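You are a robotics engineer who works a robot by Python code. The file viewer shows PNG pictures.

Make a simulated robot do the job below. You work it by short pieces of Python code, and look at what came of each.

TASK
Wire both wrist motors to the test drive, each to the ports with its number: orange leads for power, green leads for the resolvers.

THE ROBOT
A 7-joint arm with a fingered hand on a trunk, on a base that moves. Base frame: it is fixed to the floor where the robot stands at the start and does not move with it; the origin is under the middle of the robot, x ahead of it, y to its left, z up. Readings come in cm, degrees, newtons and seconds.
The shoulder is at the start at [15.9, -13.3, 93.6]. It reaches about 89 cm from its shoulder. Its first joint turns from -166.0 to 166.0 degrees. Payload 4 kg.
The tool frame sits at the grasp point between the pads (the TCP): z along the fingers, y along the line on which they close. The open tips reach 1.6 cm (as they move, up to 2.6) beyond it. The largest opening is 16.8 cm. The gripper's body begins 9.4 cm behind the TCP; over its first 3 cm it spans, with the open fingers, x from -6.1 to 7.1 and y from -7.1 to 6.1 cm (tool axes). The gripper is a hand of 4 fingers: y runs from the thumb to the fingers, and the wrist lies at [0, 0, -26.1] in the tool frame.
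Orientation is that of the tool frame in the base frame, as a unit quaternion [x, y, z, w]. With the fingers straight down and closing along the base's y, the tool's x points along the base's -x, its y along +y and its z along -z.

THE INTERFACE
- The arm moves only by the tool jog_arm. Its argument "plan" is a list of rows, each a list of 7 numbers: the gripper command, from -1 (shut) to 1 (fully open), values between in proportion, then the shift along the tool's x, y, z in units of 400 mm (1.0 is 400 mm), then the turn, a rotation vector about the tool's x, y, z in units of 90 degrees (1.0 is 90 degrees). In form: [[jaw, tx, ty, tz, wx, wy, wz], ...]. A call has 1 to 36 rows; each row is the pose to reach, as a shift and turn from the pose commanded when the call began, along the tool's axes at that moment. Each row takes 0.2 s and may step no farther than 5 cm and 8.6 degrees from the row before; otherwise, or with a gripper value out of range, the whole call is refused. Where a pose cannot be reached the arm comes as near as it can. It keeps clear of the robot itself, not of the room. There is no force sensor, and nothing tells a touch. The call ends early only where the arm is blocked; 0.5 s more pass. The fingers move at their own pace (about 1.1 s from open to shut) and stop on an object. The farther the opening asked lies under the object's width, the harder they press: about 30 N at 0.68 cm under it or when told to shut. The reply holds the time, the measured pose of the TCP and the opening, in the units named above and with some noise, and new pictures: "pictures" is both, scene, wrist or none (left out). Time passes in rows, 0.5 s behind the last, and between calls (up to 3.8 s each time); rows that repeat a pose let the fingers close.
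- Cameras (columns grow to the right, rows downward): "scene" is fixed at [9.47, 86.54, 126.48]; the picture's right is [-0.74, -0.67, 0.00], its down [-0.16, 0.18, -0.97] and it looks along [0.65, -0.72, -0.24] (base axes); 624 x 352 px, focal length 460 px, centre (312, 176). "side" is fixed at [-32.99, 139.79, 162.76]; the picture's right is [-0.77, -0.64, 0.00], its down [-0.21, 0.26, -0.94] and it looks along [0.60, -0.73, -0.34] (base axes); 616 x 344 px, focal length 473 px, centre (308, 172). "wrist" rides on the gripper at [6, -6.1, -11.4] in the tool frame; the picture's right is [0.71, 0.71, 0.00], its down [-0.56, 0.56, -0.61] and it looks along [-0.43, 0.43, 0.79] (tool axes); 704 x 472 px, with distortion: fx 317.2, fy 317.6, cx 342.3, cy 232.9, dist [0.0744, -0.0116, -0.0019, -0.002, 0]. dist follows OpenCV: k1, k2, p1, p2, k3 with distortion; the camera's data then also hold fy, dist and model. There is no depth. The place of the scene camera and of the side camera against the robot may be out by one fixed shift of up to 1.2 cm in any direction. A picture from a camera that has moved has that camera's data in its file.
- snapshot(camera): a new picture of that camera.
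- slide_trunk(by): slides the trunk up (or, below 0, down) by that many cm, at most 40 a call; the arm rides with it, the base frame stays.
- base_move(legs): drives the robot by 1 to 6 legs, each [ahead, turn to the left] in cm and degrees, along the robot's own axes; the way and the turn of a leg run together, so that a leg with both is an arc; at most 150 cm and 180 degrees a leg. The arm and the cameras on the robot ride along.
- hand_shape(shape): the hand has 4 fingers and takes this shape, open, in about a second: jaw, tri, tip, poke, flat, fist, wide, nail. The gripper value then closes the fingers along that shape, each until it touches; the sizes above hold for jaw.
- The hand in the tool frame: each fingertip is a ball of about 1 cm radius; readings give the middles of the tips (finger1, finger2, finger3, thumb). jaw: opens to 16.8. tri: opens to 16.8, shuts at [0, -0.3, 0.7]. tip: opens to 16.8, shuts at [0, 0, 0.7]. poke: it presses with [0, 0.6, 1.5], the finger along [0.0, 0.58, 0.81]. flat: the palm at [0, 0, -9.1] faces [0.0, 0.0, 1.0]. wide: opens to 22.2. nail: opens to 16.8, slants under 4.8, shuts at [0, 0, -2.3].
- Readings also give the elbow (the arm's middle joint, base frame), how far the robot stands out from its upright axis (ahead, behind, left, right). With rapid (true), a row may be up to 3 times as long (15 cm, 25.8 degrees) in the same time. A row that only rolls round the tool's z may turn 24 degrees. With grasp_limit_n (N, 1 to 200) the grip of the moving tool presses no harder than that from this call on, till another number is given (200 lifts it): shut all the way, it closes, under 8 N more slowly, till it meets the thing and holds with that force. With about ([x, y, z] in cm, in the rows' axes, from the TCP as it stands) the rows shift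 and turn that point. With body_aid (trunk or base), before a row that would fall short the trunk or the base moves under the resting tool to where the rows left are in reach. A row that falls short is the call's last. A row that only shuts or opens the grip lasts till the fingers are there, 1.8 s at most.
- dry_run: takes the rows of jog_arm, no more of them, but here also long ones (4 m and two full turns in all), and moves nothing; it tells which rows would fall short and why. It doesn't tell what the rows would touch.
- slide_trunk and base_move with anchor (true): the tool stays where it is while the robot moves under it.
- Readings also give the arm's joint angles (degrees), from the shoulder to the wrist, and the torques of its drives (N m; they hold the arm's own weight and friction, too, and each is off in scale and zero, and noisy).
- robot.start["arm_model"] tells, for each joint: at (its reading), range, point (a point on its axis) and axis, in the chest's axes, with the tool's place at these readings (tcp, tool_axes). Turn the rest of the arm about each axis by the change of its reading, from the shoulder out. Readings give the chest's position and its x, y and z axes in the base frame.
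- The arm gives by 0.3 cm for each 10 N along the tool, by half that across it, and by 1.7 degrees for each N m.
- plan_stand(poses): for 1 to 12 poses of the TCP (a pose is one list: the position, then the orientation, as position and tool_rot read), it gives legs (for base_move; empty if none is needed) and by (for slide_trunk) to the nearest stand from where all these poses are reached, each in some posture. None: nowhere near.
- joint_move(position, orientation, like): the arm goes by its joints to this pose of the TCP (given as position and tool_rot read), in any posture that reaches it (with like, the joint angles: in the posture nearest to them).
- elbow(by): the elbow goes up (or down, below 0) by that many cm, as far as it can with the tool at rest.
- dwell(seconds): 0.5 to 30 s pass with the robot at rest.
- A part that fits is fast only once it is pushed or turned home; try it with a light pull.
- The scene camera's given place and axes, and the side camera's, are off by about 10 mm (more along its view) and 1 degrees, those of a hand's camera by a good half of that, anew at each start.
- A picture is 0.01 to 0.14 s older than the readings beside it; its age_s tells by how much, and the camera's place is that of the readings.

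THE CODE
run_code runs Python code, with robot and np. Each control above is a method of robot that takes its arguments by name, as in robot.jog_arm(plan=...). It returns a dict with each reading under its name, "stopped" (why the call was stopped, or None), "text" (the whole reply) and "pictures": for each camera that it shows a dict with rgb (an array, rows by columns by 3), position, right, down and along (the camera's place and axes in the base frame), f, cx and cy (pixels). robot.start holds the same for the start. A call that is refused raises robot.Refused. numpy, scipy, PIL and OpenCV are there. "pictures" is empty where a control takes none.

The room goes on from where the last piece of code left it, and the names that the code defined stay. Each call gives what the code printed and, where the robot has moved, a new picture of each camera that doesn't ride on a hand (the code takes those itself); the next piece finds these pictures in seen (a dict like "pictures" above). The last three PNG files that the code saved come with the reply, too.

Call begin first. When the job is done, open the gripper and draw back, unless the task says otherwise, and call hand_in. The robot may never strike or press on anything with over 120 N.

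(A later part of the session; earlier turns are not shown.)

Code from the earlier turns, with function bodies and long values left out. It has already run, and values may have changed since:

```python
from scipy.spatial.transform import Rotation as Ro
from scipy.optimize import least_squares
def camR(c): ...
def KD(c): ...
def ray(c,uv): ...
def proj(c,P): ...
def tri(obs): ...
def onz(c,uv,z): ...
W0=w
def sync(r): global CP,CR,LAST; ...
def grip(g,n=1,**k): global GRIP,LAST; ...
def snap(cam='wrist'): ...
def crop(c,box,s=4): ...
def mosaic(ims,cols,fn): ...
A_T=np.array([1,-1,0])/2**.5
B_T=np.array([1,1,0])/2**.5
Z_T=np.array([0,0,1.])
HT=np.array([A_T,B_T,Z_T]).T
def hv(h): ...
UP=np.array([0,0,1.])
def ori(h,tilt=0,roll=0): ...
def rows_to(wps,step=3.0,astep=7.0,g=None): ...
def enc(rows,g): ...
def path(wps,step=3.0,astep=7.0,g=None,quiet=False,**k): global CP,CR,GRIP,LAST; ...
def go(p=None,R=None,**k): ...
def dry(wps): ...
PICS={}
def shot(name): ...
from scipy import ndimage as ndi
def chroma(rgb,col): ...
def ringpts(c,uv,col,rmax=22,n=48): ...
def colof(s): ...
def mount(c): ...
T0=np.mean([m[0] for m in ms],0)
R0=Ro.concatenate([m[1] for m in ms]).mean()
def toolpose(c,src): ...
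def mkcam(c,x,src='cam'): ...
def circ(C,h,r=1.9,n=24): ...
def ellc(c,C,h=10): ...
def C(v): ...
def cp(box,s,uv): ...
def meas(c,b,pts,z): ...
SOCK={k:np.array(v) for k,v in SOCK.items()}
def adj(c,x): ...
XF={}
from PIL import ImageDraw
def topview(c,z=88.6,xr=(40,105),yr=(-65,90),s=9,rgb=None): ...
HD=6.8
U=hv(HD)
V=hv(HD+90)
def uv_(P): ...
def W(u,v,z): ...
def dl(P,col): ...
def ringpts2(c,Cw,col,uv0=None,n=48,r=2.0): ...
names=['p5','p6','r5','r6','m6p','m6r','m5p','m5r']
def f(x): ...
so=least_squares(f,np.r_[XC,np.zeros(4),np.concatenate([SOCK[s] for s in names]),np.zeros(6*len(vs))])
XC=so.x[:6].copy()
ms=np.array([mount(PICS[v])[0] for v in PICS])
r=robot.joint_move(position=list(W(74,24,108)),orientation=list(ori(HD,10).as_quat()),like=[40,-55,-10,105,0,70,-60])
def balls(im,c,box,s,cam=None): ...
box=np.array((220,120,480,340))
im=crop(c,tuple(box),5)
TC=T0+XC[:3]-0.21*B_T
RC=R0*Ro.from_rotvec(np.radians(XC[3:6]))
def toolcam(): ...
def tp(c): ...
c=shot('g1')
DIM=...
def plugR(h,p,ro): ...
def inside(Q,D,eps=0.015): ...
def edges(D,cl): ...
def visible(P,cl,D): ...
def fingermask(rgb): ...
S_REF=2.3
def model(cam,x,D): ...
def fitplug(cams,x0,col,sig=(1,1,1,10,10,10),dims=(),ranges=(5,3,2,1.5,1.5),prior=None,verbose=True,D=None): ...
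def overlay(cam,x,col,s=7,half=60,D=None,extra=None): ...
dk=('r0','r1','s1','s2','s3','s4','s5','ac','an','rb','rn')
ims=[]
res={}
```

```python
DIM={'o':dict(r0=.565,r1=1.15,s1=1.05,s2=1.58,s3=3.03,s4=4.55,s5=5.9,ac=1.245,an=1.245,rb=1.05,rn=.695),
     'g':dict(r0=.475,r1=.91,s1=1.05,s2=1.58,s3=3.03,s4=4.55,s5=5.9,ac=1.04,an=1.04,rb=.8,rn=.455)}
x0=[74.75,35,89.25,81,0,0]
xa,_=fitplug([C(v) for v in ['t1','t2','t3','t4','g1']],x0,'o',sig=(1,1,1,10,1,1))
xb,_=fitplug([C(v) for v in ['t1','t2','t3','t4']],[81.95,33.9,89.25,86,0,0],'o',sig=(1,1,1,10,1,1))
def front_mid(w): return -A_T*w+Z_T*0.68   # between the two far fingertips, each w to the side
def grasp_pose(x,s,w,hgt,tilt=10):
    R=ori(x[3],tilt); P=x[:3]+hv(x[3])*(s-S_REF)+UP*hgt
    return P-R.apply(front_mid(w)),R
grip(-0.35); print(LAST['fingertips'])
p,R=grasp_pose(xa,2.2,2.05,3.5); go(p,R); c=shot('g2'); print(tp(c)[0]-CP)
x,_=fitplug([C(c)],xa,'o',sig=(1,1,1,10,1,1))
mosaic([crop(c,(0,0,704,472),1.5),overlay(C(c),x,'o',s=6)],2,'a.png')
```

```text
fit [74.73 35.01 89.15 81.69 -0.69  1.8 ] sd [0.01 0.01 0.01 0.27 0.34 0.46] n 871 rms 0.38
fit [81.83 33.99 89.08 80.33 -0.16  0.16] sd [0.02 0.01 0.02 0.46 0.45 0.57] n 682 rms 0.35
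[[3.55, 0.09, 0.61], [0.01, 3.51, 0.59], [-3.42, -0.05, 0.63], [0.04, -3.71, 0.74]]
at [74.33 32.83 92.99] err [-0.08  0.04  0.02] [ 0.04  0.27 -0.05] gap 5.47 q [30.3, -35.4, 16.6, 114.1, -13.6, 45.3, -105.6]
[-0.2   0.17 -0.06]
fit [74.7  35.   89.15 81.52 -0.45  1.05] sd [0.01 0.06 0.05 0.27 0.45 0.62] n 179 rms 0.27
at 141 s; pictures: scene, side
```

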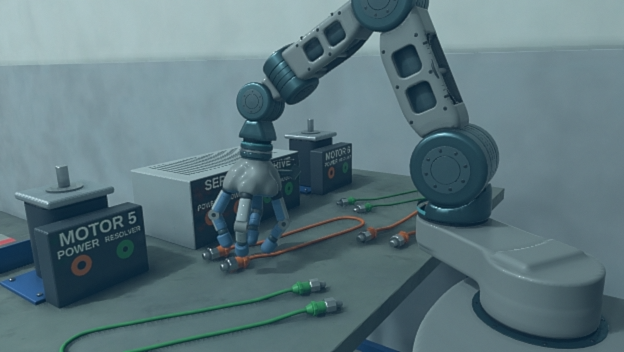

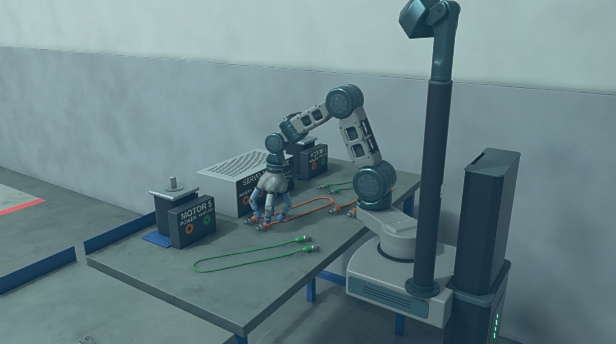

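View /workdir/runs/start0/a.png

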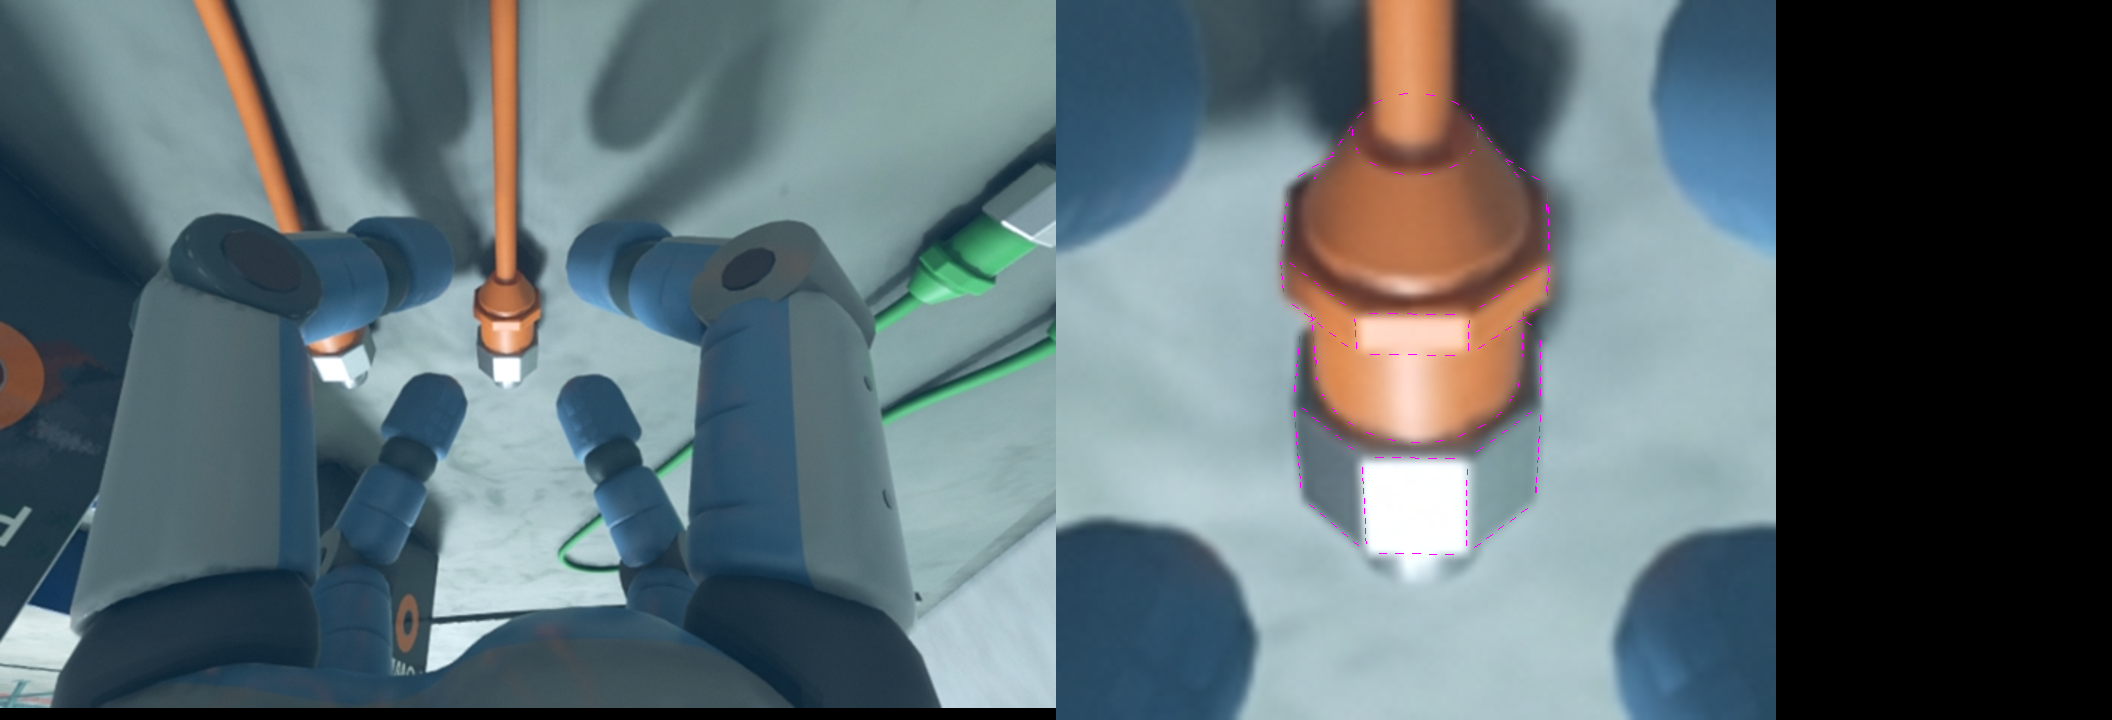

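```python
off=tp(c)[0]-CP
xa=x.copy(); xa[2]=89.12; xa[4:]=0
for hgt in [2.0,1.2,0.9,0.75,0.6,0.5]:
    p,R=grasp_pose(xa,2.2,2.05,hgt); r=go(p-off,R,quiet=True,step=1)
    tips=np.array(r['position'])+Ro.from_quat(r['tool_rot']).apply(r['fingertips'])
    print(hgt,np.array(r['position'])-CP,tips[:,2],np.array(r['fingertips']).ravel(),r['joint torques'])
c=shot('g3'); print(tp(c)[0]-CP)
x,_=fitplug([C(c)],xa,'o',sig=(1,1,1,10,1,1))
def inhand(c,x):
    P,R=tp(c); M=plugR(*x[3:6]); H=R.as_matrix()@HT; F=np.array([-H[:,0],H[:,1],-H[:,2]]).T   # fwd,left,up of hand
    ax=M[:,0]@F; tips=(c['tips']@HT)*[-1,1,-1]
    o=x[:3]-M[:,0]*S_REF; tw=(P+R.apply(c['tips'])-o)@M
    print('plug in hand (fwd,left,up)',(x[:3]-P)@F,'yaw %.1f pitch %.1f'%(np.degrees(np.arctan2(ax[1],ax[0])),np.degrees(np.arcsin(ax[2]))))
    print('tips in plug frame',tw.round(2).tolist())
inhand(c,x)
sc=adj(snap('scene'),XF['scene'])
mosaic([overlay(C(c),x,'o',s=5,half=90),overlay(sc,x,'o',s=9,half=50)],2,'a.png')
```

```text
2.0 [-0.07 -0.02  0.  ] [90.44 91.27 91.22 90.29] [ 3.59 -0.05  0.62 -0.04  3.68  0.7  -3.73 -0.02  0.72  0.04 -3.71  0.74] [-0.56, 0.64, -8.05, -4.21, -0.14, -0.39, -0.04]
1.2 [-0.13 -0.03 -0.07] [89.57 90.4  90.35 89.42] [ 3.59 -0.05  0.62 -0.04  3.68  0.7  -3.73 -0.02  0.72  0.04 -3.71  0.74] [0.8, 0.4, -7.97, -4.15, -0.14, -0.39, -0.1]
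0.9 [ 0.02 -0.12 -0.06] [89.29 90.1  90.06 89.13] [ 3.59 -0.05  0.62 -0.04  3.68  0.7  -3.73 -0.02  0.72  0.04 -3.71  0.74] [-0.1, 0.77, -8.04, -4.06, -0.15, -0.39, -0.09]
0.75 [-0.11 -0.13 -0.08] [89.12 89.93 89.89 89.13] [ 3.59 -0.05  0.62 -0.04  3.68  0.7  -3.73 -0.02  0.72  0.   -3.65  0.58] [-0.27, 0.72, -7.7, -3.95, -0.11, -0.38, -0.1]
0.6 [-0.07 -0.17  0.05] [89.17 89.9  89.87 89.03] [ 3.57 -0.04  0.55 -0.04  3.68  0.7  -3.73 -0.02  0.72  0.   -3.6   0.69] [-0.6, 0.28, -7.05, -2.89, -0.3, -0.23, -0.1]
0.5 [ 0.12 -0.04  0.29] [89.27 90.03 90.01 89.17] [ 3.6  -0.02  0.59 -0.04  3.68  0.7  -3.73 -0.02  0.72  0.   -3.6   0.69] [-1.18, 0.39, -6.42, -2.69, -0.24, 0.02, -0.05]
[-0.09  0.05  0.2 ]
fit [74.7  34.91 89.15 81.51 -0.2  -0.03] sd [0.01 0.05 0.04 0.24 0.37 0.53] n 179 rms 0.26
plug in hand (fwd,left,up) [ 2.05  0.11 -1.4 ] yaw -0.0 pitch -9.8
tips in plug frame [[-2.38, 2.42, 0.01], [2.75, 2.47, 0.79], [2.75, -2.76, 0.77], [-2.35, -2.65, -0.08]]
at 145 s; pictures: scene, side, a.png
```

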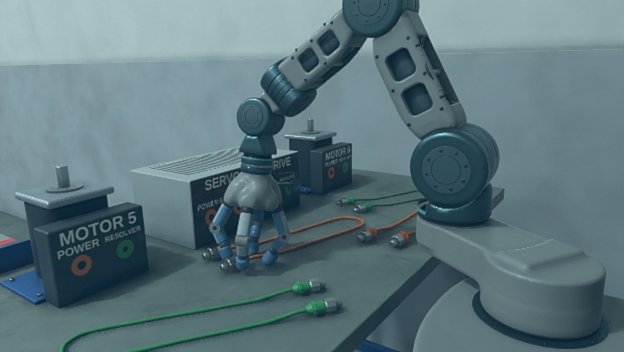

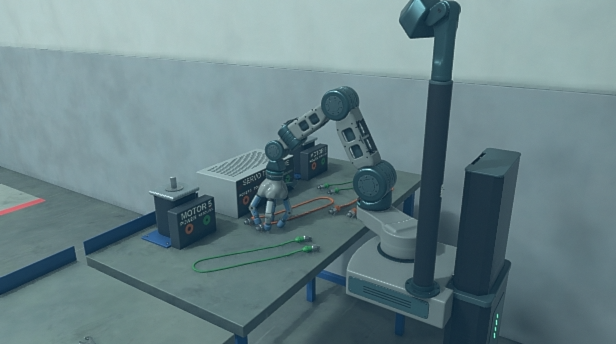

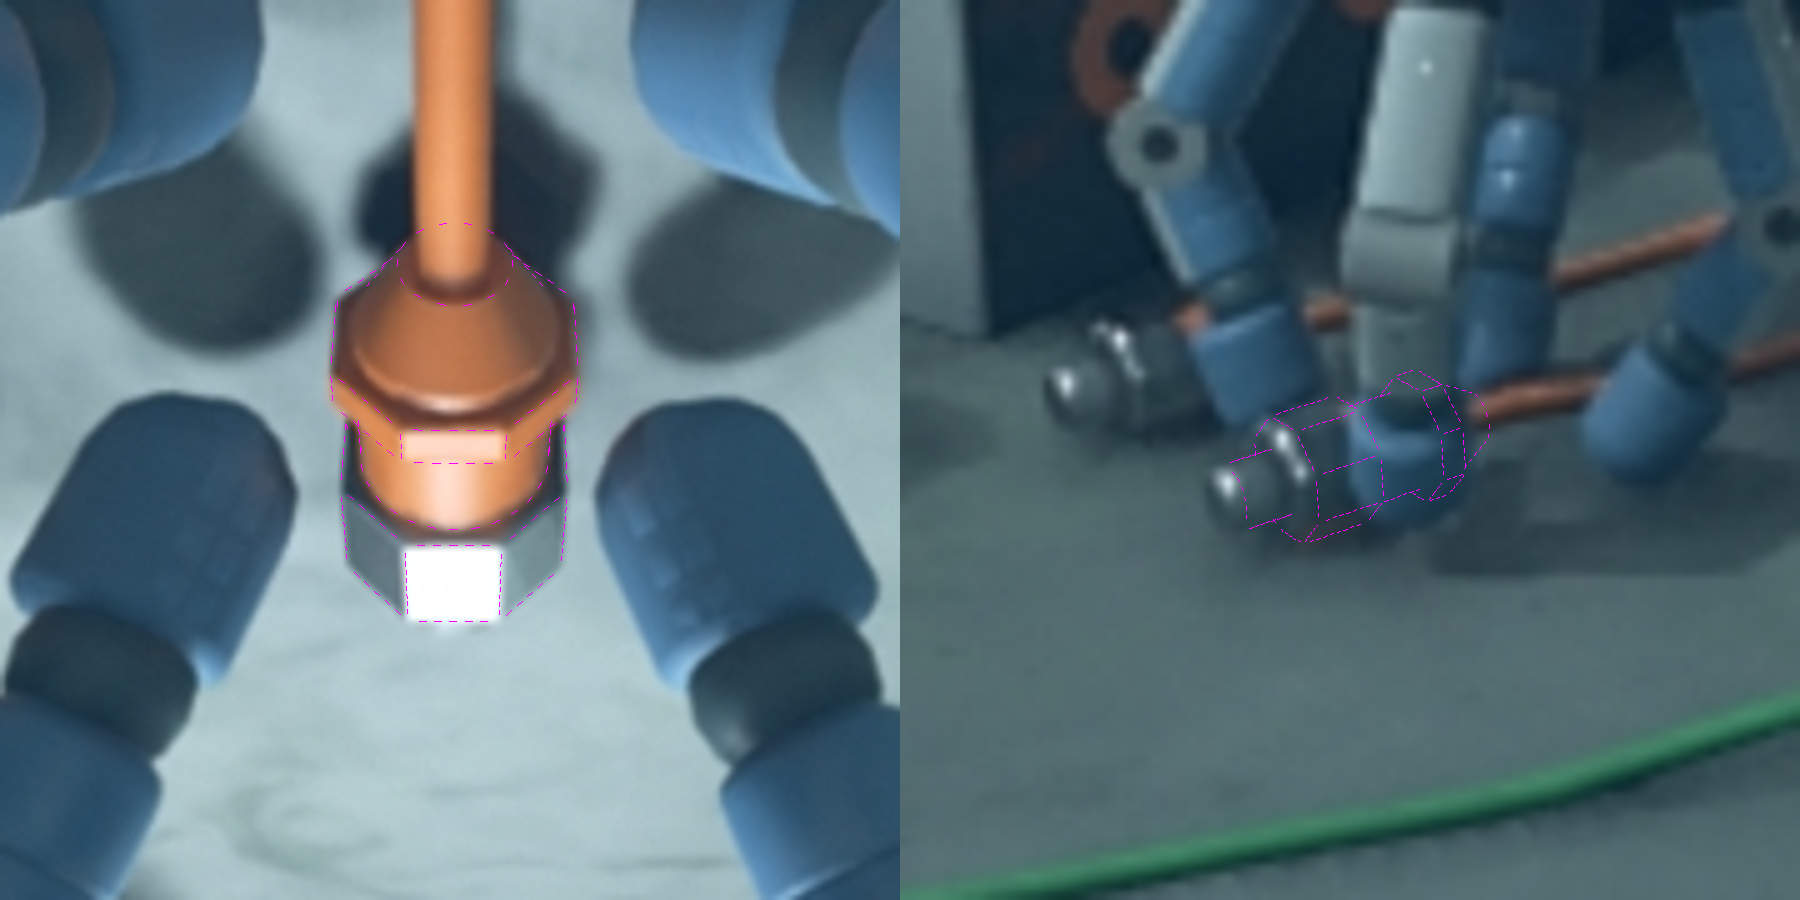

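```python
def look(name,x0,col,sig=(1,1,1,10,10,10),show=True,**k):
    c=shot(name); x,_=fitplug([C(c)],x0,col,sig=sig,**k); inhand(c,x); c['x']=x
    if show:
        sc=adj(snap('scene'),XF['scene'])
        mosaic([overlay(C(c),x,col,s=5,half=90),overlay(sc,x,col,s=9,half=50)],2,'a.png')
    return c,x
p,R=grasp_pose(xa,2.2,2.05,0.62); go(p-off+hv(81.5+90)*0.05,R,quiet=True)
r=grip(-0.48,grasp_limit_n=15); print(r['finger_gap'],r['fingertips'],r['joint torques'])
r=go(CP-UP*0.08,quiet=True)
r=grip(-0.62); print(r['finger_gap'],r['fingertips'],r['joint torques'])
c,x=look('g4',x,'o',show=False)
im1=overlay(C(c),x,'o',s=5,half=90)
r=grip(-1,3); print(r['finger_gap'],r['fingertips'],r['joint torques'])
c,x=look('g5',x,'o'); im1.save('b.png')
```

```text
4.0 [[1.73, -0.01, 0.13], [-0.03, 2.27, 0.34], [-2.28, -0.1, 0.38], [0.04, -2.23, 0.3]] [0.17, 0.9, -7.55, -3.95, -0.39, -0.22, -0.05]
3.43 [[1.81, -0.01, 0.26], [0.05, 2.43, 0.61], [-2.36, -0.01, 0.62], [-0.09, -2.09, 0.37]] [1.07, 0.96, -7.73, -3.65, -0.14, -0.21, -0.04]
fit [74.66 34.61 89.08 80.88 -6.45 -0.6 ] sd [0.02 0.12 0.08 0.43 0.59 0.93] n 78 rms 0.36
plug in hand (fwd,left,up) [ 1.74  0.02 -1.14] yaw -0.7 pitch -16.5
tips in plug frame [[-1.03, 1.56, -0.44], [2.16, 1.73, 0.45], [2.31, -1.89, 0.44], [-1.14, -1.76, -0.41]]
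1.55 [[1.58, -0.01, 0.77], [0.01, 2.58, 0.7], [-2.63, 0.0, 0.7], [-0.02, -1.68, 0.82]] [-1.18, 0.49, -7.15, -3.63, -0.36, -0.4, -0.06]
fit [74.62 34.14 89.58 81.96 -0.19  0.42] sd [0.04 0.25 0.17 0.4  0.83 0.9 ] n 74 rms 0.28
plug in hand (fwd,left,up) [ 1.31 -0.01 -0.68] yaw 0.4 pitch -10.2
tips in plug frame [[0.05, 1.08, -0.45], [2.69, 1.65, 0.12], [2.66, -1.66, 0.16], [0.06, -0.9, -0.35]]
at 150 s; pictures: scene, side, a.png, b.png
```

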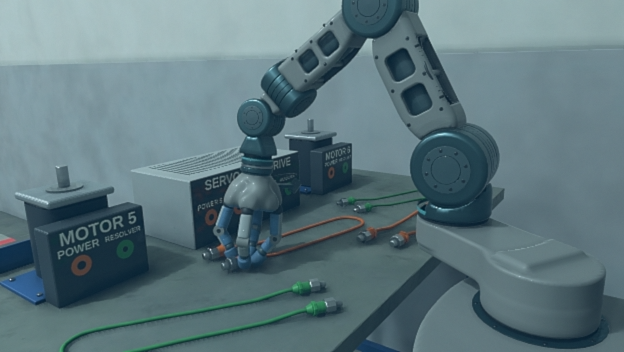

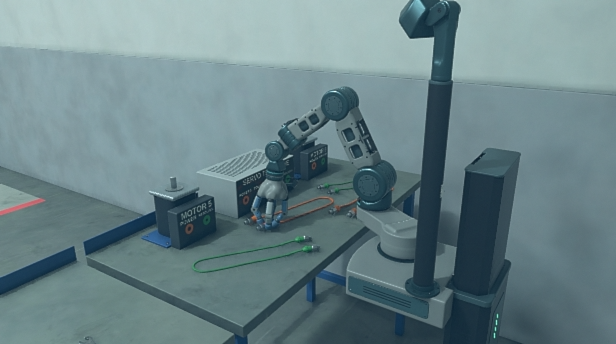

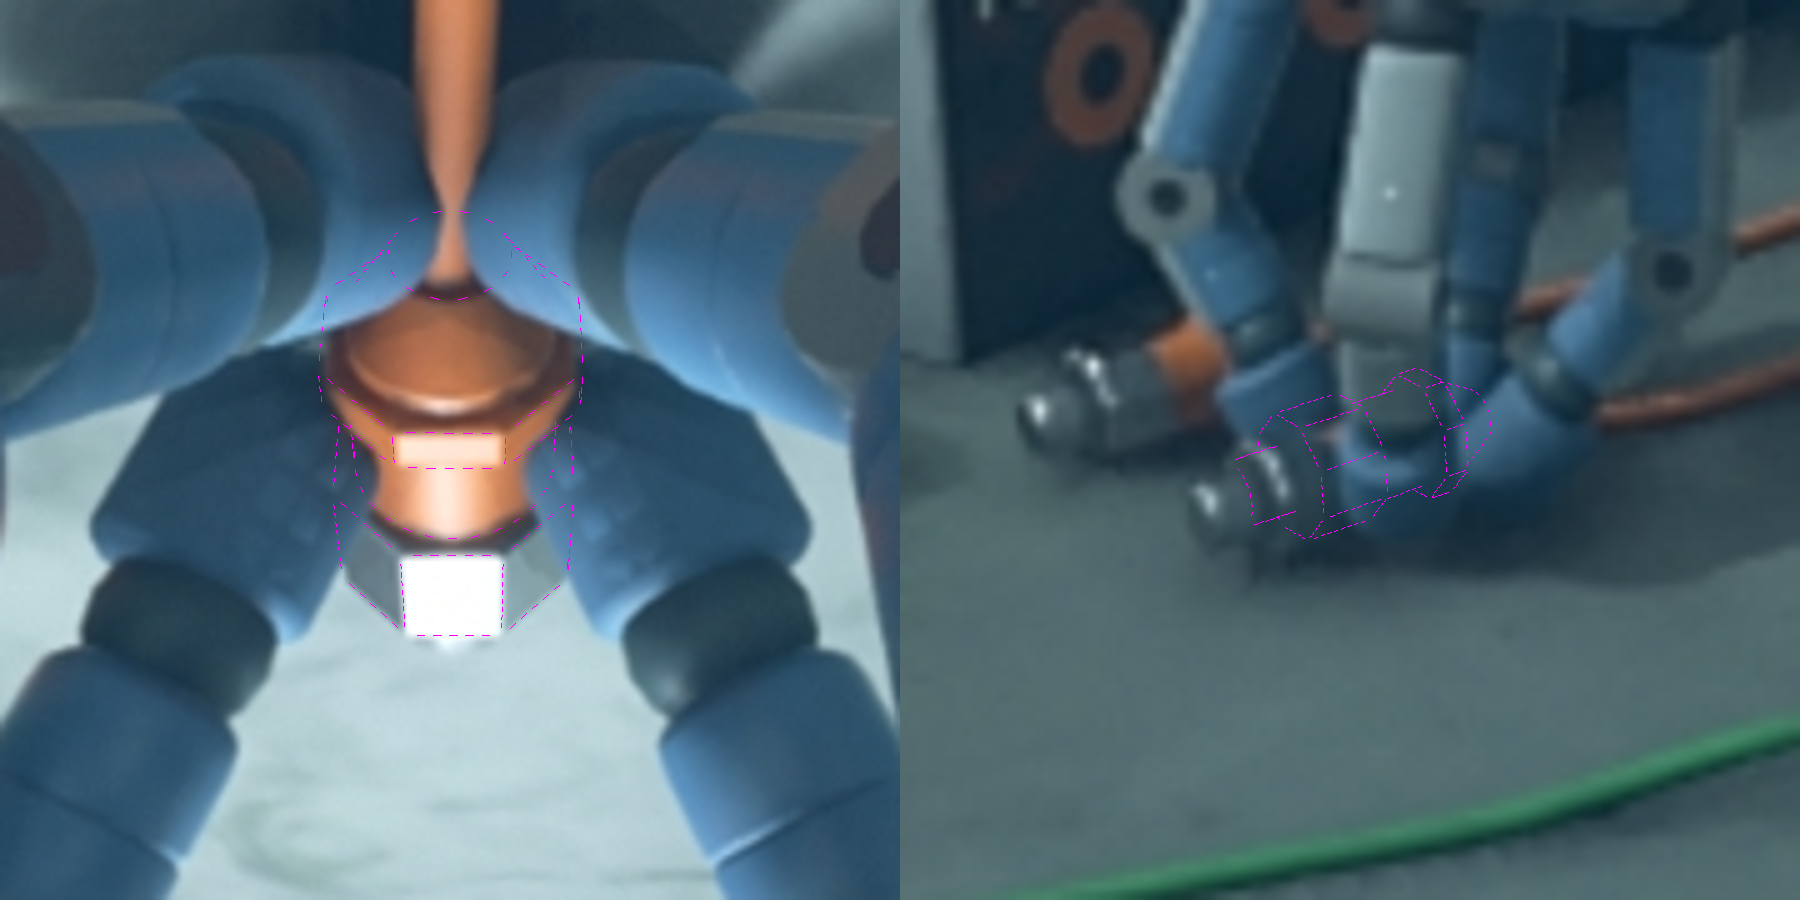

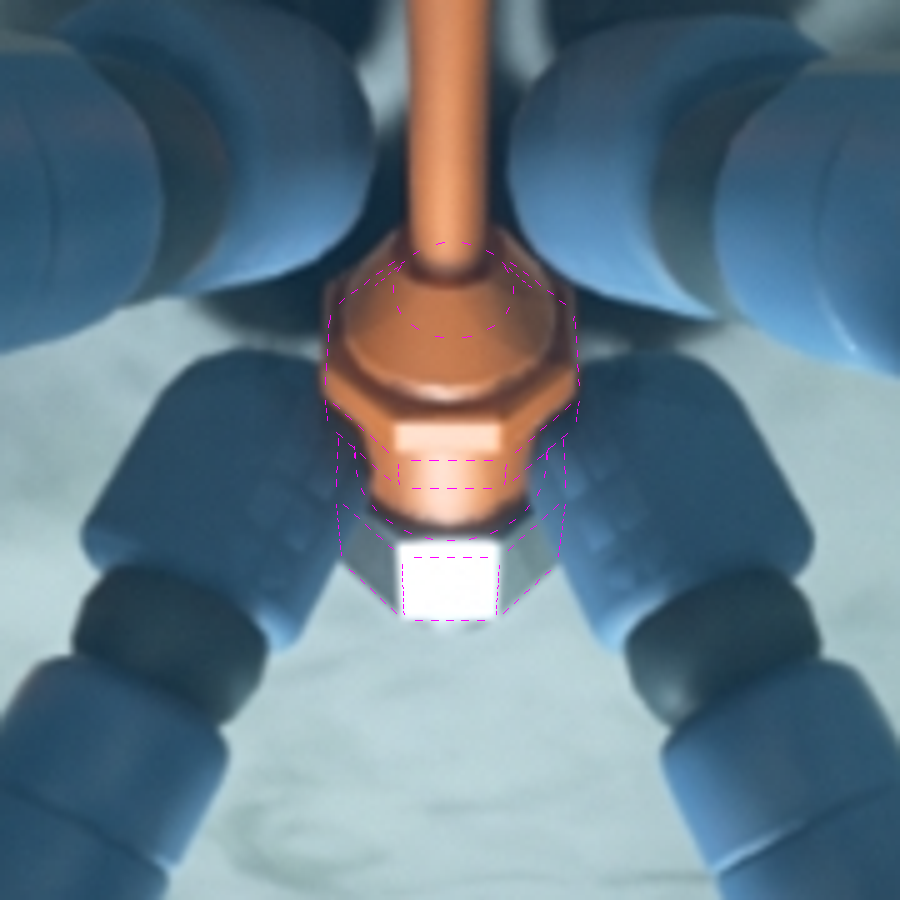

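```python
r=grip(-1,2,grasp_limit_n=25); print(r['finger_gap'],r['fingertips'])
r=go(CP+UP*2,step=0.7); print(r['fingertips'])
r=go(CP+UP*4,step=1); print(r['fingertips'])
def fingermask(rgb):
    f=ndi.gaussian_filter(rgb.astype(float),(.8,.8,0)); m=(f[...,2]-f[...,0])/(f[...,2]+8)>0.36
    m&=f[...,2]>f[...,1]*1.12
    return ndi.binary_erosion(ndi.binary_opening(m,iterations=2),iterations=1)
def hand2world(P,R,hp):
    "hp: fwd,left,up,yaw,pitch,roll in the hand"
    H=R.as_matrix()@HT; F=np.array([-H[:,0],H[:,1],-H[:,2]]).T
    e=Ro.from_matrix(F@plugR(*hp[3:6])).as_euler('ZYX',degrees=True)
    return np.r_[P+F@np.array(hp[:3]),e[0],-e[1],e[2]]
def world2hand(P,R,x):
    H=R.as_matrix()@HT; F=np.array([-H[:,0],H[:,1],-H[:,2]]).T
    e=Ro.from_matrix(F.T@plugR(*x[3:6])).as_euler('ZYX',degrees=True)
    return np.r_[(x[:3]-P)@F,e[0],-e[1],e[2]]
c=shot('g6'); P,R=tp(c)
x,_=fitplug([C(c)],hand2world(P,R,[1.85,0,-1.1,0,-10,0]),'o',sig=(.3,.3,.3,5,8,8),ranges=(6,4,3,2,1.5,1.5)); inhand(c,x)
sc=adj(snap('scene'),XF['scene'])
mosaic([overlay(C(c),x,'o',s=7,half=64),overlay(sc,x,'o',s=9,half=50)],2,'a.png')
```

```text
1.54 [[1.29, 0.03, 0.78], [-0.04, 2.36, 0.62], [-2.38, 0.02, 0.6], [0.02, -1.33, 0.64]]
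at [74.57 32.62 92.  ] err [ 0.06  0.   -0.03] [-0.03  0.13  0.1 ] gap 1.54 q [30.3, -35.3, 18.0, 114.5, -13.1, 43.6, -106.2]
[[1.29, 0.03, 0.78], [-0.04, 2.36, 0.62], [-2.38, 0.02, 0.6], [0.02, -1.33, 0.64]]
at [74.53 32.56 96.09] err [ 0.02 -0.06  0.06] [0.01 0.02 0.09] gap 1.53 q [30.0, -34.4, 13.3, 111.7, -15.1, 50.9, -104.0]
[[1.29, 0.03, 0.78], [-0.04, 2.36, 0.62], [-2.38, 0.02, 0.6], [0.02, -1.33, 0.64]]
fit [74.72 34.75 95.11 82.8   2.12  1.18] sd [0.02 0.12 0.08 0.33 0.54 0.79] n 100 rms 0.28
plug in hand (fwd,left,up) [ 1.86 -0.03 -1.18] yaw 1.2 pitch -7.8
tips in plug frame [[-0.46, 1.03, 0.0], [2.1, 1.69, 0.5], [2.02, -1.62, 0.59], [-0.58, -0.83, 0.17]]
at 153 s; pictures: scene, side, a.png
```

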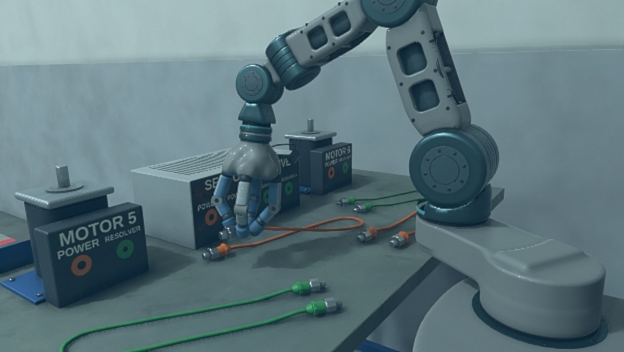

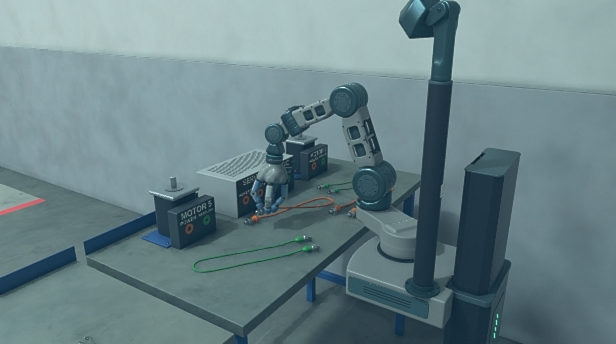

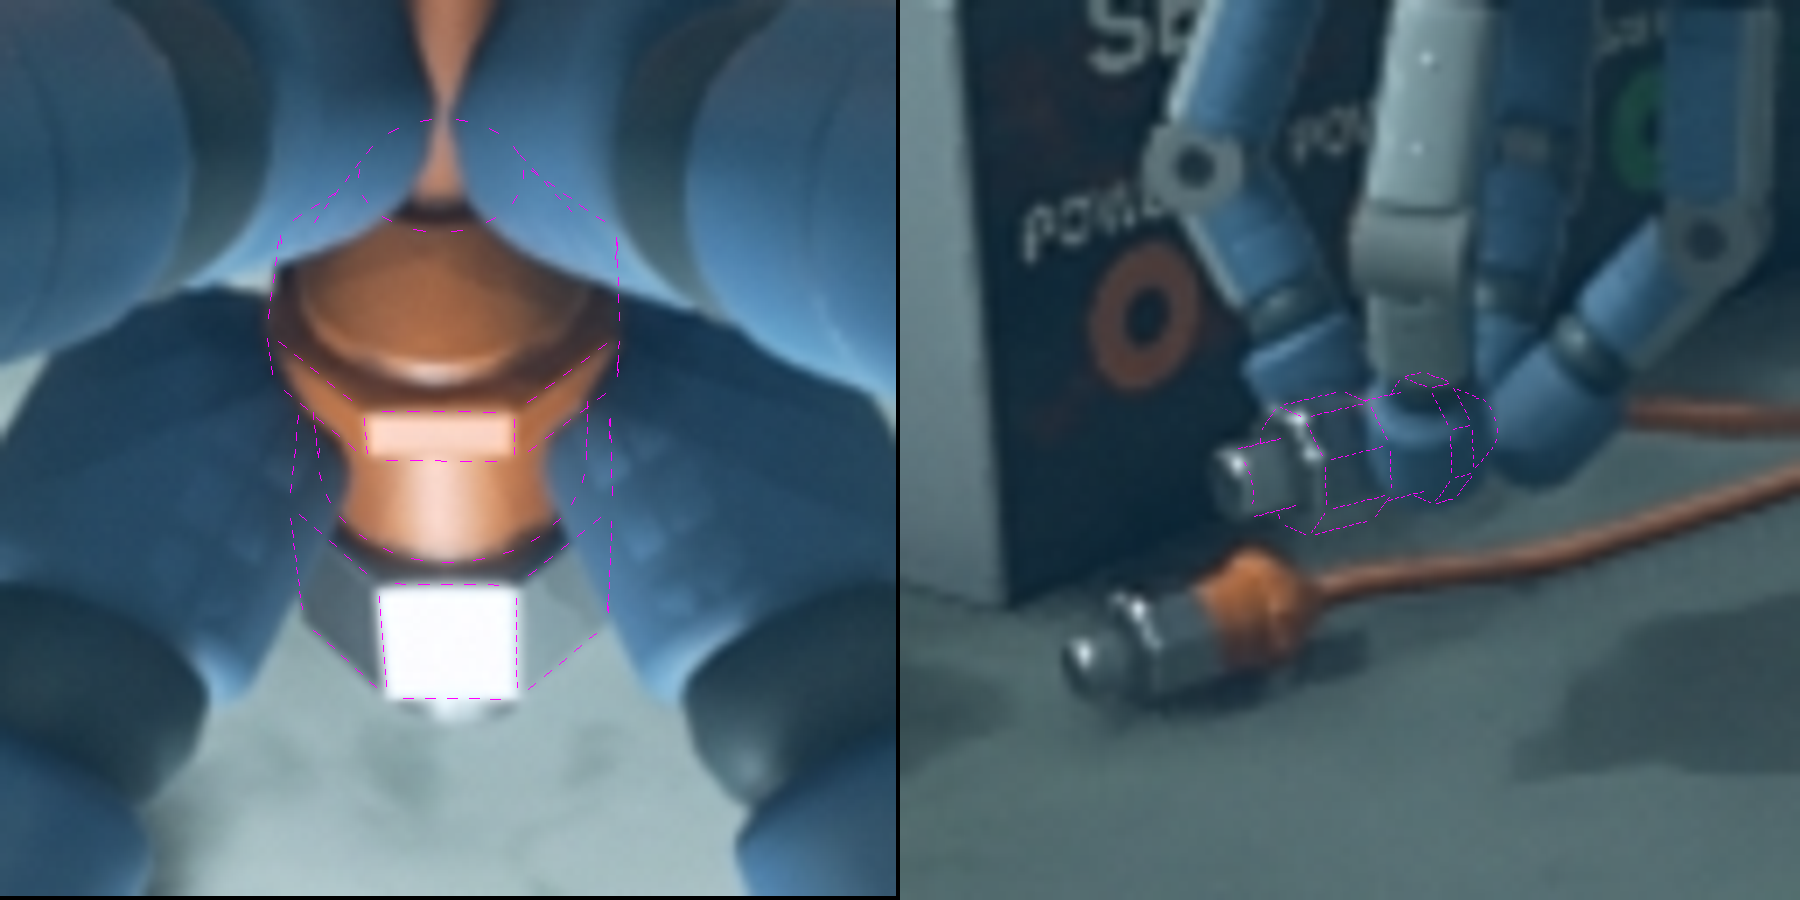

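```python
HP=world2hand(P,R,x); print(HP)
def pose_for(hp,nose,h=HD,pitch=0):
    "tool pose that puts the plug's nose tip at `nose`, axis heading h, given pitch; hand kept unrolled"
    R=ori(h-hp[3],-hp[4]+pitch)
    x=hand2world(np.zeros(3),R,hp); n=x[:3]+plugR(*x[3:6])[:,0]*(5.9-S_REF)
    return np.array(nose)-n,R
p,R=pose_for(HP,SOCK['m5p']-U*7+UP*1)
print(dry([(p,R)]))
path([(W(74,36,97),ori(50,9)),(p,R)],step=1.5,astep=4)
c=shot('h1'); P,R=tp(c); print(P-CP)
x,_=fitplug([C(c)],hand2world(P,R,HP),'o',sig=(.3,.3,.3,5,8,8),ranges=(5,3,2,1.5,1.5)); inhand(c,x)
sc=adj(snap('scene'),XF['scene'])
mosaic([overlay(C(c),x,'o',s=4,half=112,extra=[circ(SOCK['m5p'],HD,2.0)]),overlay(sc,x,'o',s=7,half=64,extra=[circ(SOCK['m5p'],HD,2.0),circ(SOCK['m5r'],HD,2.0)])],2,'a.png')
```

```text
[ 1.86 -0.03 -1.18  1.22 -7.79  1.29]
every row is in reach
fingertips at the last pose, as now bent (base frame): [[72.2, 58.1, 94.9], [74.6, 59.1, 95.4], [75.0, 55.8, 95.4], [72.3, 56.2, 94.9]]
at [73.14 57.29 95.69] err [ 0.07 -0.02 -0.08] [ 0.13  0.   -0.05] gap 1.54 q [-5.4, -33.5, 21.7, 99.9, 7.9, 52.1, -12.0]
[ 0.01  0.14 -0.15]
fit [75.04 57.62 94.72  7.1   1.79  0.5 ] sd [0.14 0.02 0.1  0.45 0.66 0.99] n 94 rms 0.33
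plug in hand (fwd,left,up) [ 1.83 -0.02 -1.16] yaw 1.5 pitch -5.9
tips in plug frame [[-0.41, 1.03, 0.09], [2.16, 1.67, 0.51], [2.07, -1.64, 0.55], [-0.54, -0.83, 0.24]]
at 158 s; pictures: scene, side, a.png
```

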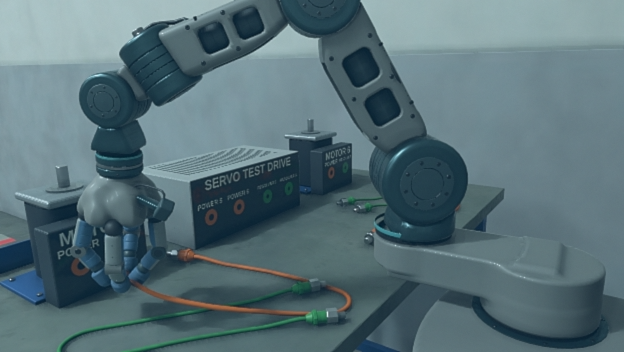

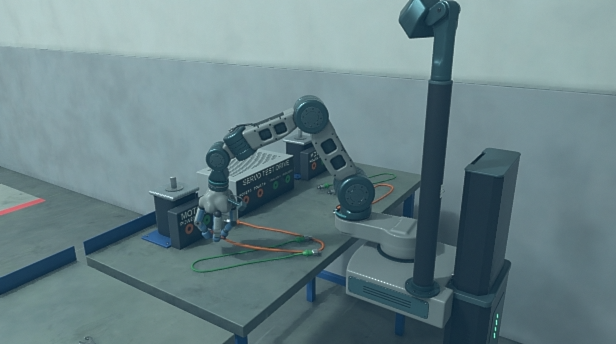

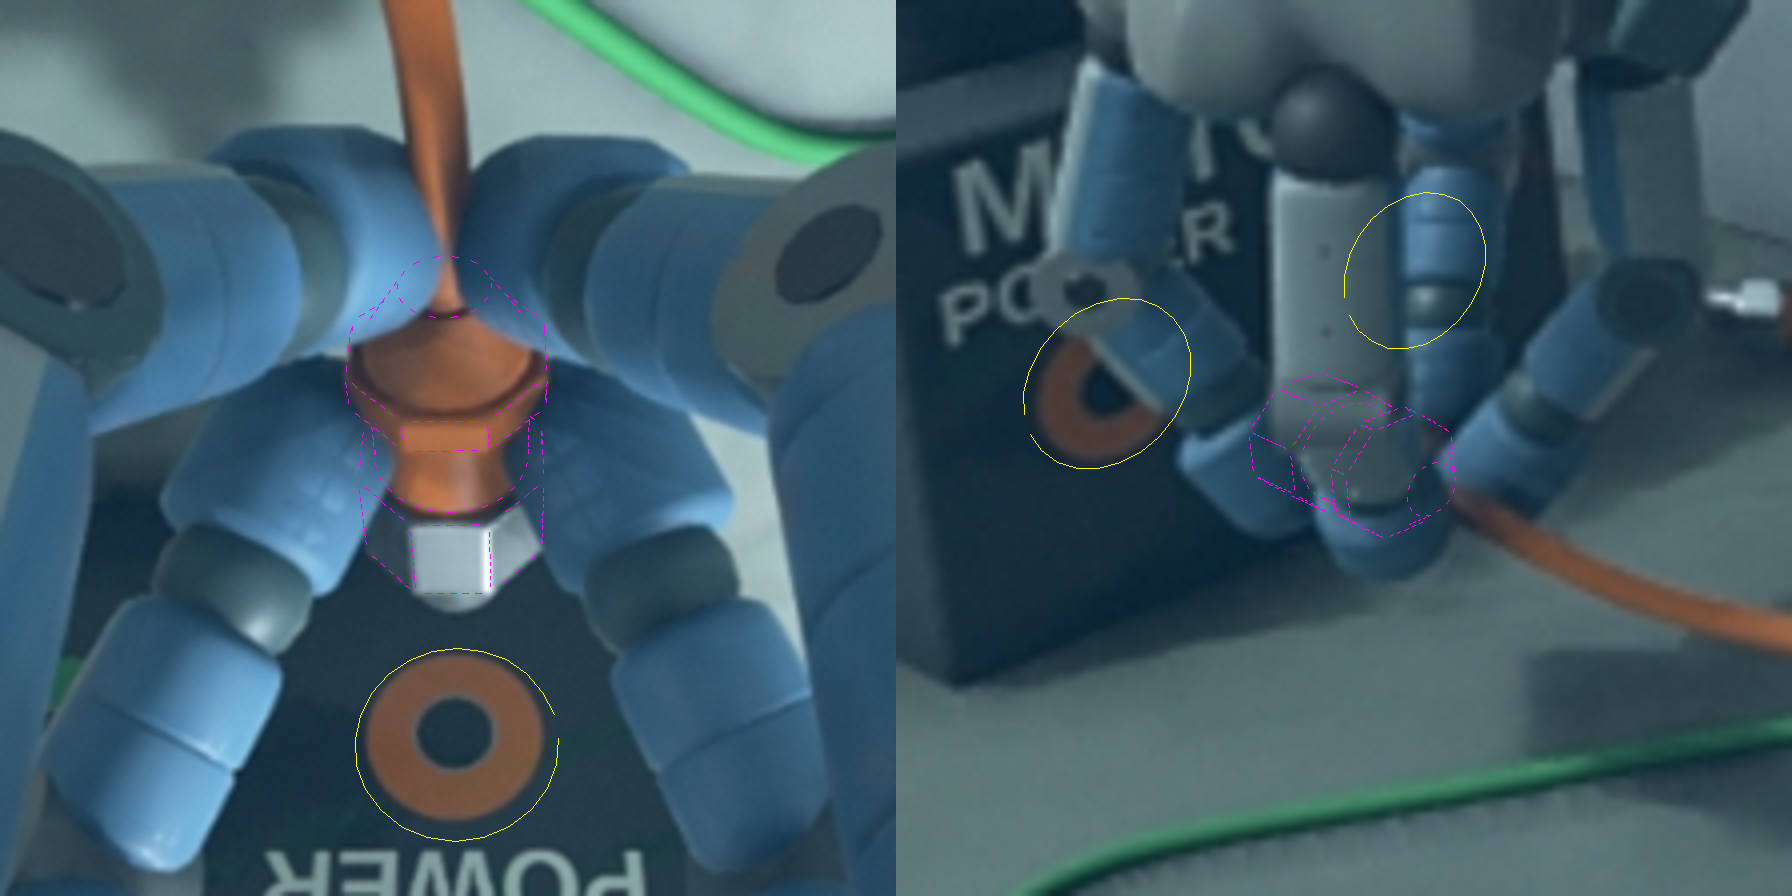

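```python
_edges=edges
def edges(D,cl):
    P,T,w=_edges(D,cl); P=P.copy()
    i0=len(P)-14-20; rho=0.2
    for i in range(i0,i0+20):
        a=(i-i0)*2*np.pi/20; e=np.array([0,np.cos(a),np.sin(a)]); c0=np.array([D['s5']-rho,0,0])+e*(D['rn']-rho)
        d=cl-c0; t=np.arctan2(-(d@e),d[0]) ; 
        t=np.arctan2(abs(d@e),abs(d[0])) if (d@e)*d[0]<0 else np.radians(45)
        P[i]=c0+rho*(np.array([1.,0,0])*np.sin(t)+e*np.cos(t))
    w=w.copy(); w[i0:i0+20]=1.5
    return P,T,w
_inside=inside
def inside(Q,D,eps=0.015):
    s=Q[...,0]; r=np.hypot(Q[...,1],Q[...,2]); rho=.2
    return _inside(Q,D,eps)&~((s>D['s5']-rho)&(r>D['rn']-rho)&(np.hypot(s-D['s5']+rho,r-D['rn']+rho)>rho-eps))
RING={'o':1.75,'g':1.75}
def fitring(cam,C0,col,freeu=False,freer=False,verbose=True,rad=None):
    ch=ndi.gaussian_filter(chroma(cam['rgb'],col),0.6); lum=cam['rgb'].astype(float).mean(2); fm=ndi.binary_dilation(fingermask(cam['rgb']),iterations=3) if cam['rgb'].shape[1]==704 else np.zeros(ch.shape,bool)
    Cc=np.array(C0,float); R_=RING[col] if rad is None else rad; n=72
    for it in range(3):
        e=proj(cam,circ(Cc,HD,R_,n)); m=proj(cam,Cc)[0]; pts=[];hs=[]
        for q in e:
            d=q-m; rr=np.arange(0.72,1.3,0.005); xy=[m[1]+rr*d[1],m[0]+rr*d[0]]
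            v=ndi.map_coordinates(ch,xy,order=1); l=ndi.map_coordinates(lum,xy,order=1)
            if ndi.map_coordinates(fm.astype(float),xy,order=0)[30:90].any(): continue
            hi=np.median(v[:15]);lo=np.median(v[-15:])
            if hi-lo<12 or l[-15:].mean()>l[:15].mean(): continue
            th=(hi+lo)/2; j=np.argmax(v<th)
            if j<15: continue
            pts.append(m+(rr[j-1]+.005*(v[j-1]-th)/(v[j-1]-v[j]))*d); hs.append(hi-lo)
        pts=np.array(pts); hs=np.array(hs); pts=pts[np.abs(hs-np.median(hs))<.3*np.median(hs)]
        rays=np.array([ray(cam,p)[1] for p in pts]); o=cam['position']
        def f(x):
            Cx=np.array(C0)+V*x[0]+UP*x[1]+U*x[2]; Q=o+rays*(((Cx-o)@U)/(rays@U))[:,None]
            return np.r_[np.linalg.norm(Q-Cx,axis=1)-R_-x[3],x[2]*(0.001 if freeu else 30),x[3]*(0.001 if freer else 30)]
        so=least_squares(f,np.zeros(4),loss='soft_l1',f_scale=.03); x=so.x; Cc=np.array(C0)+V*x[0]+UP*x[1]+U*x[2]
    if verbose: print('ring dv,dz,du,dr',x.round(3),'n',len(pts),'rms %.3f'%so.fun[:-2].std())
    return Cc
for v,s in [('h1','m5p'),('t3','m5p'),('t6','m5p'),('t6','p5'),('t6','p6'),('t3','m5r'),('t6','m5r'),('t6','r5'),('s2','r5'),('s2','p6')]:
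    print(v,s,end=' '); fitring(C(v),SOCK[s],colof(s),freer=True)
c=PICS['h1'];P,R=tp(c)
x,_=fitplug([C(c)],hand2world(P,R,HP),'o',sig=(.3,.3,.3,5,8,8),ranges=(5,3,2,1.5,1.5)); inhand(c,x)
overlay(C(c),x,'o',s=9,half=75,extra=[circ(SOCK['m5p'],HD,1.75,49),circ(SOCK['m5p'],HD,.7,49)]).save('a.png')
crop(c,(0,0,704,472),2).save('b.png')
```

```text
h1 m5p numpy/_core/fromnumeric.py:3860: RuntimeWarning: Mean of empty slice.
  return _methods._mean(a, axis=axis, dtype=dtype,
numpy/_core/_methods.py:144: RuntimeWarning: invalid value encountered in scalar divide
  ret = ret.dtype.type(ret / rcount)
Traceback (most recent call last):
  File "code26", line 41, in <module>
    print(v,s,end=' '); fitring(C(v),SOCK[s],colof(s),freer=True)
                        ~~~~~~~^^^^^^^^^^^^^^^^^^^^^^^^^^^^^^^^^^
  File "code26", line 37, in fitring
    so=least_squares(f,np.zeros(4),loss='soft_l1',f_scale=.03); x=so.x; Cc=np.array(C0)+V*x[0]+UP*x[1]+U*x[2]
  File "code26", line 35, in f
    Cx=np.array(C0)+V*x[0]+UP*x[1]+U*x[2]; Q=o+rays*(((Cx-o)@U)/(rays@U))[:,None]
                                                                 ~~~~^~
ValueError: matmul: Input operand 1 has a mismatch in its core dimension 0, with gufunc signature (n?,k),(k,m?)->(n?,m?) (size 3 is different from 0)
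at 158 s; pictures: none, as the robot has not moved
```

```python
g=PICS['h1']['rgb']; print(g[330,310],g[290,340],g[260,300],g[240,390],g[305,345+15],g[200,300])
def fingermask(rgb):
    f=ndi.gaussian_filter(rgb.astype(float),(.8,.8,0)); m=(f[...,2]-f[...,0])/(f[...,2]+8)>0.36
    m&=(f[...,2]>f[...,1]*1.12)&(f[...,2]-f[...,0]>40)
    return ndi.binary_erosion(ndi.binary_opening(m,iterations=2),iterations=1)
for v,s in [('h1','m5p'),('t3','m5p'),('t6','m5p'),('t6','p5'),('t6','p6'),('t3','m5r'),('t6','m5r'),('t6','r5'),('s2','r5'),('s2','p6')]:
    print(v,s,end=' '); fitring(C(v),SOCK[s],colof(s),freer=True)
c=PICS['h1'];P,R=tp(c)
x,_=fitplug([C(c)],hand2world(P,R,HP),'o',sig=(.3,.3,.3,5,8,8),ranges=(5,3,2,1.5,1.5)); inhand(c,x)
overlay(C(c),x,'o',s=9,half=75,extra=[circ(SOCK['m5p'],HD,1.75,49),circ(SOCK['m5p'],HD,.7,49)]).save('a.png')
crop(c,(0,0,704,472),2).save('b.png')
```

```text
[23 47 63] [158 181 188] [ 54  94 124] [ 58 103 135] [35 58 71] [44 69 82]
h1 m5p ring dv,dz,du,dr [-0.05 -0.13 -0.   -0.02] n 72 rms 0.005
t3 m5p ring dv,dz,du,dr [-0.01  0.04 -0.   -0.03] n 72 rms 0.004
t6 m5p ring dv,dz,du,dr [-0.01  0.03 -0.   -0.03] n 69 rms 0.005
t6 p5 ring dv,dz,du,dr [-0.07  0.05 -0.   -0.02] n 72 rms 0.018
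t6 p6 ring dv,dz,du,dr [-0.09  0.04 -0.   -0.03] n 72 rms 0.009
t3 m5r ring dv,dz,du,dr [-0.01  0.04 -0.   -0.04] n 72 rms 0.007
t6 m5r ring dv,dz,du,dr [-0.03  0.03 -0.   -0.04] n 68 rms 0.010
t6 r5 ring dv,dz,du,dr [-0.11  0.03 -0.   -0.04] n 72 rms 0.013
s2 r5 ring dv,dz,du,dr [ 0.18  0.02 -0.   -0.03] n 72 rms 0.018
s2 p6 ring dv,dz,du,dr [ 0.17  0.01 -0.   -0.02] n 72 rms 0.008
fit [75.04 57.62 94.72  6.99  1.91  0.01] sd [0.13 0.02 0.1  0.33 0.43 0.82] n 106 rms 0.33
plug in hand (fwd,left,up) [ 1.83 -0.03 -1.15] yaw 1.4 pitch -5.7
tips in plug frame [[-0.42, 1.03, 0.1], [2.16, 1.67, 0.52], [2.08, -1.63, 0.53], [-0.54, -0.83, 0.23]]
at 158 s; pictures: a.png, b.png
```

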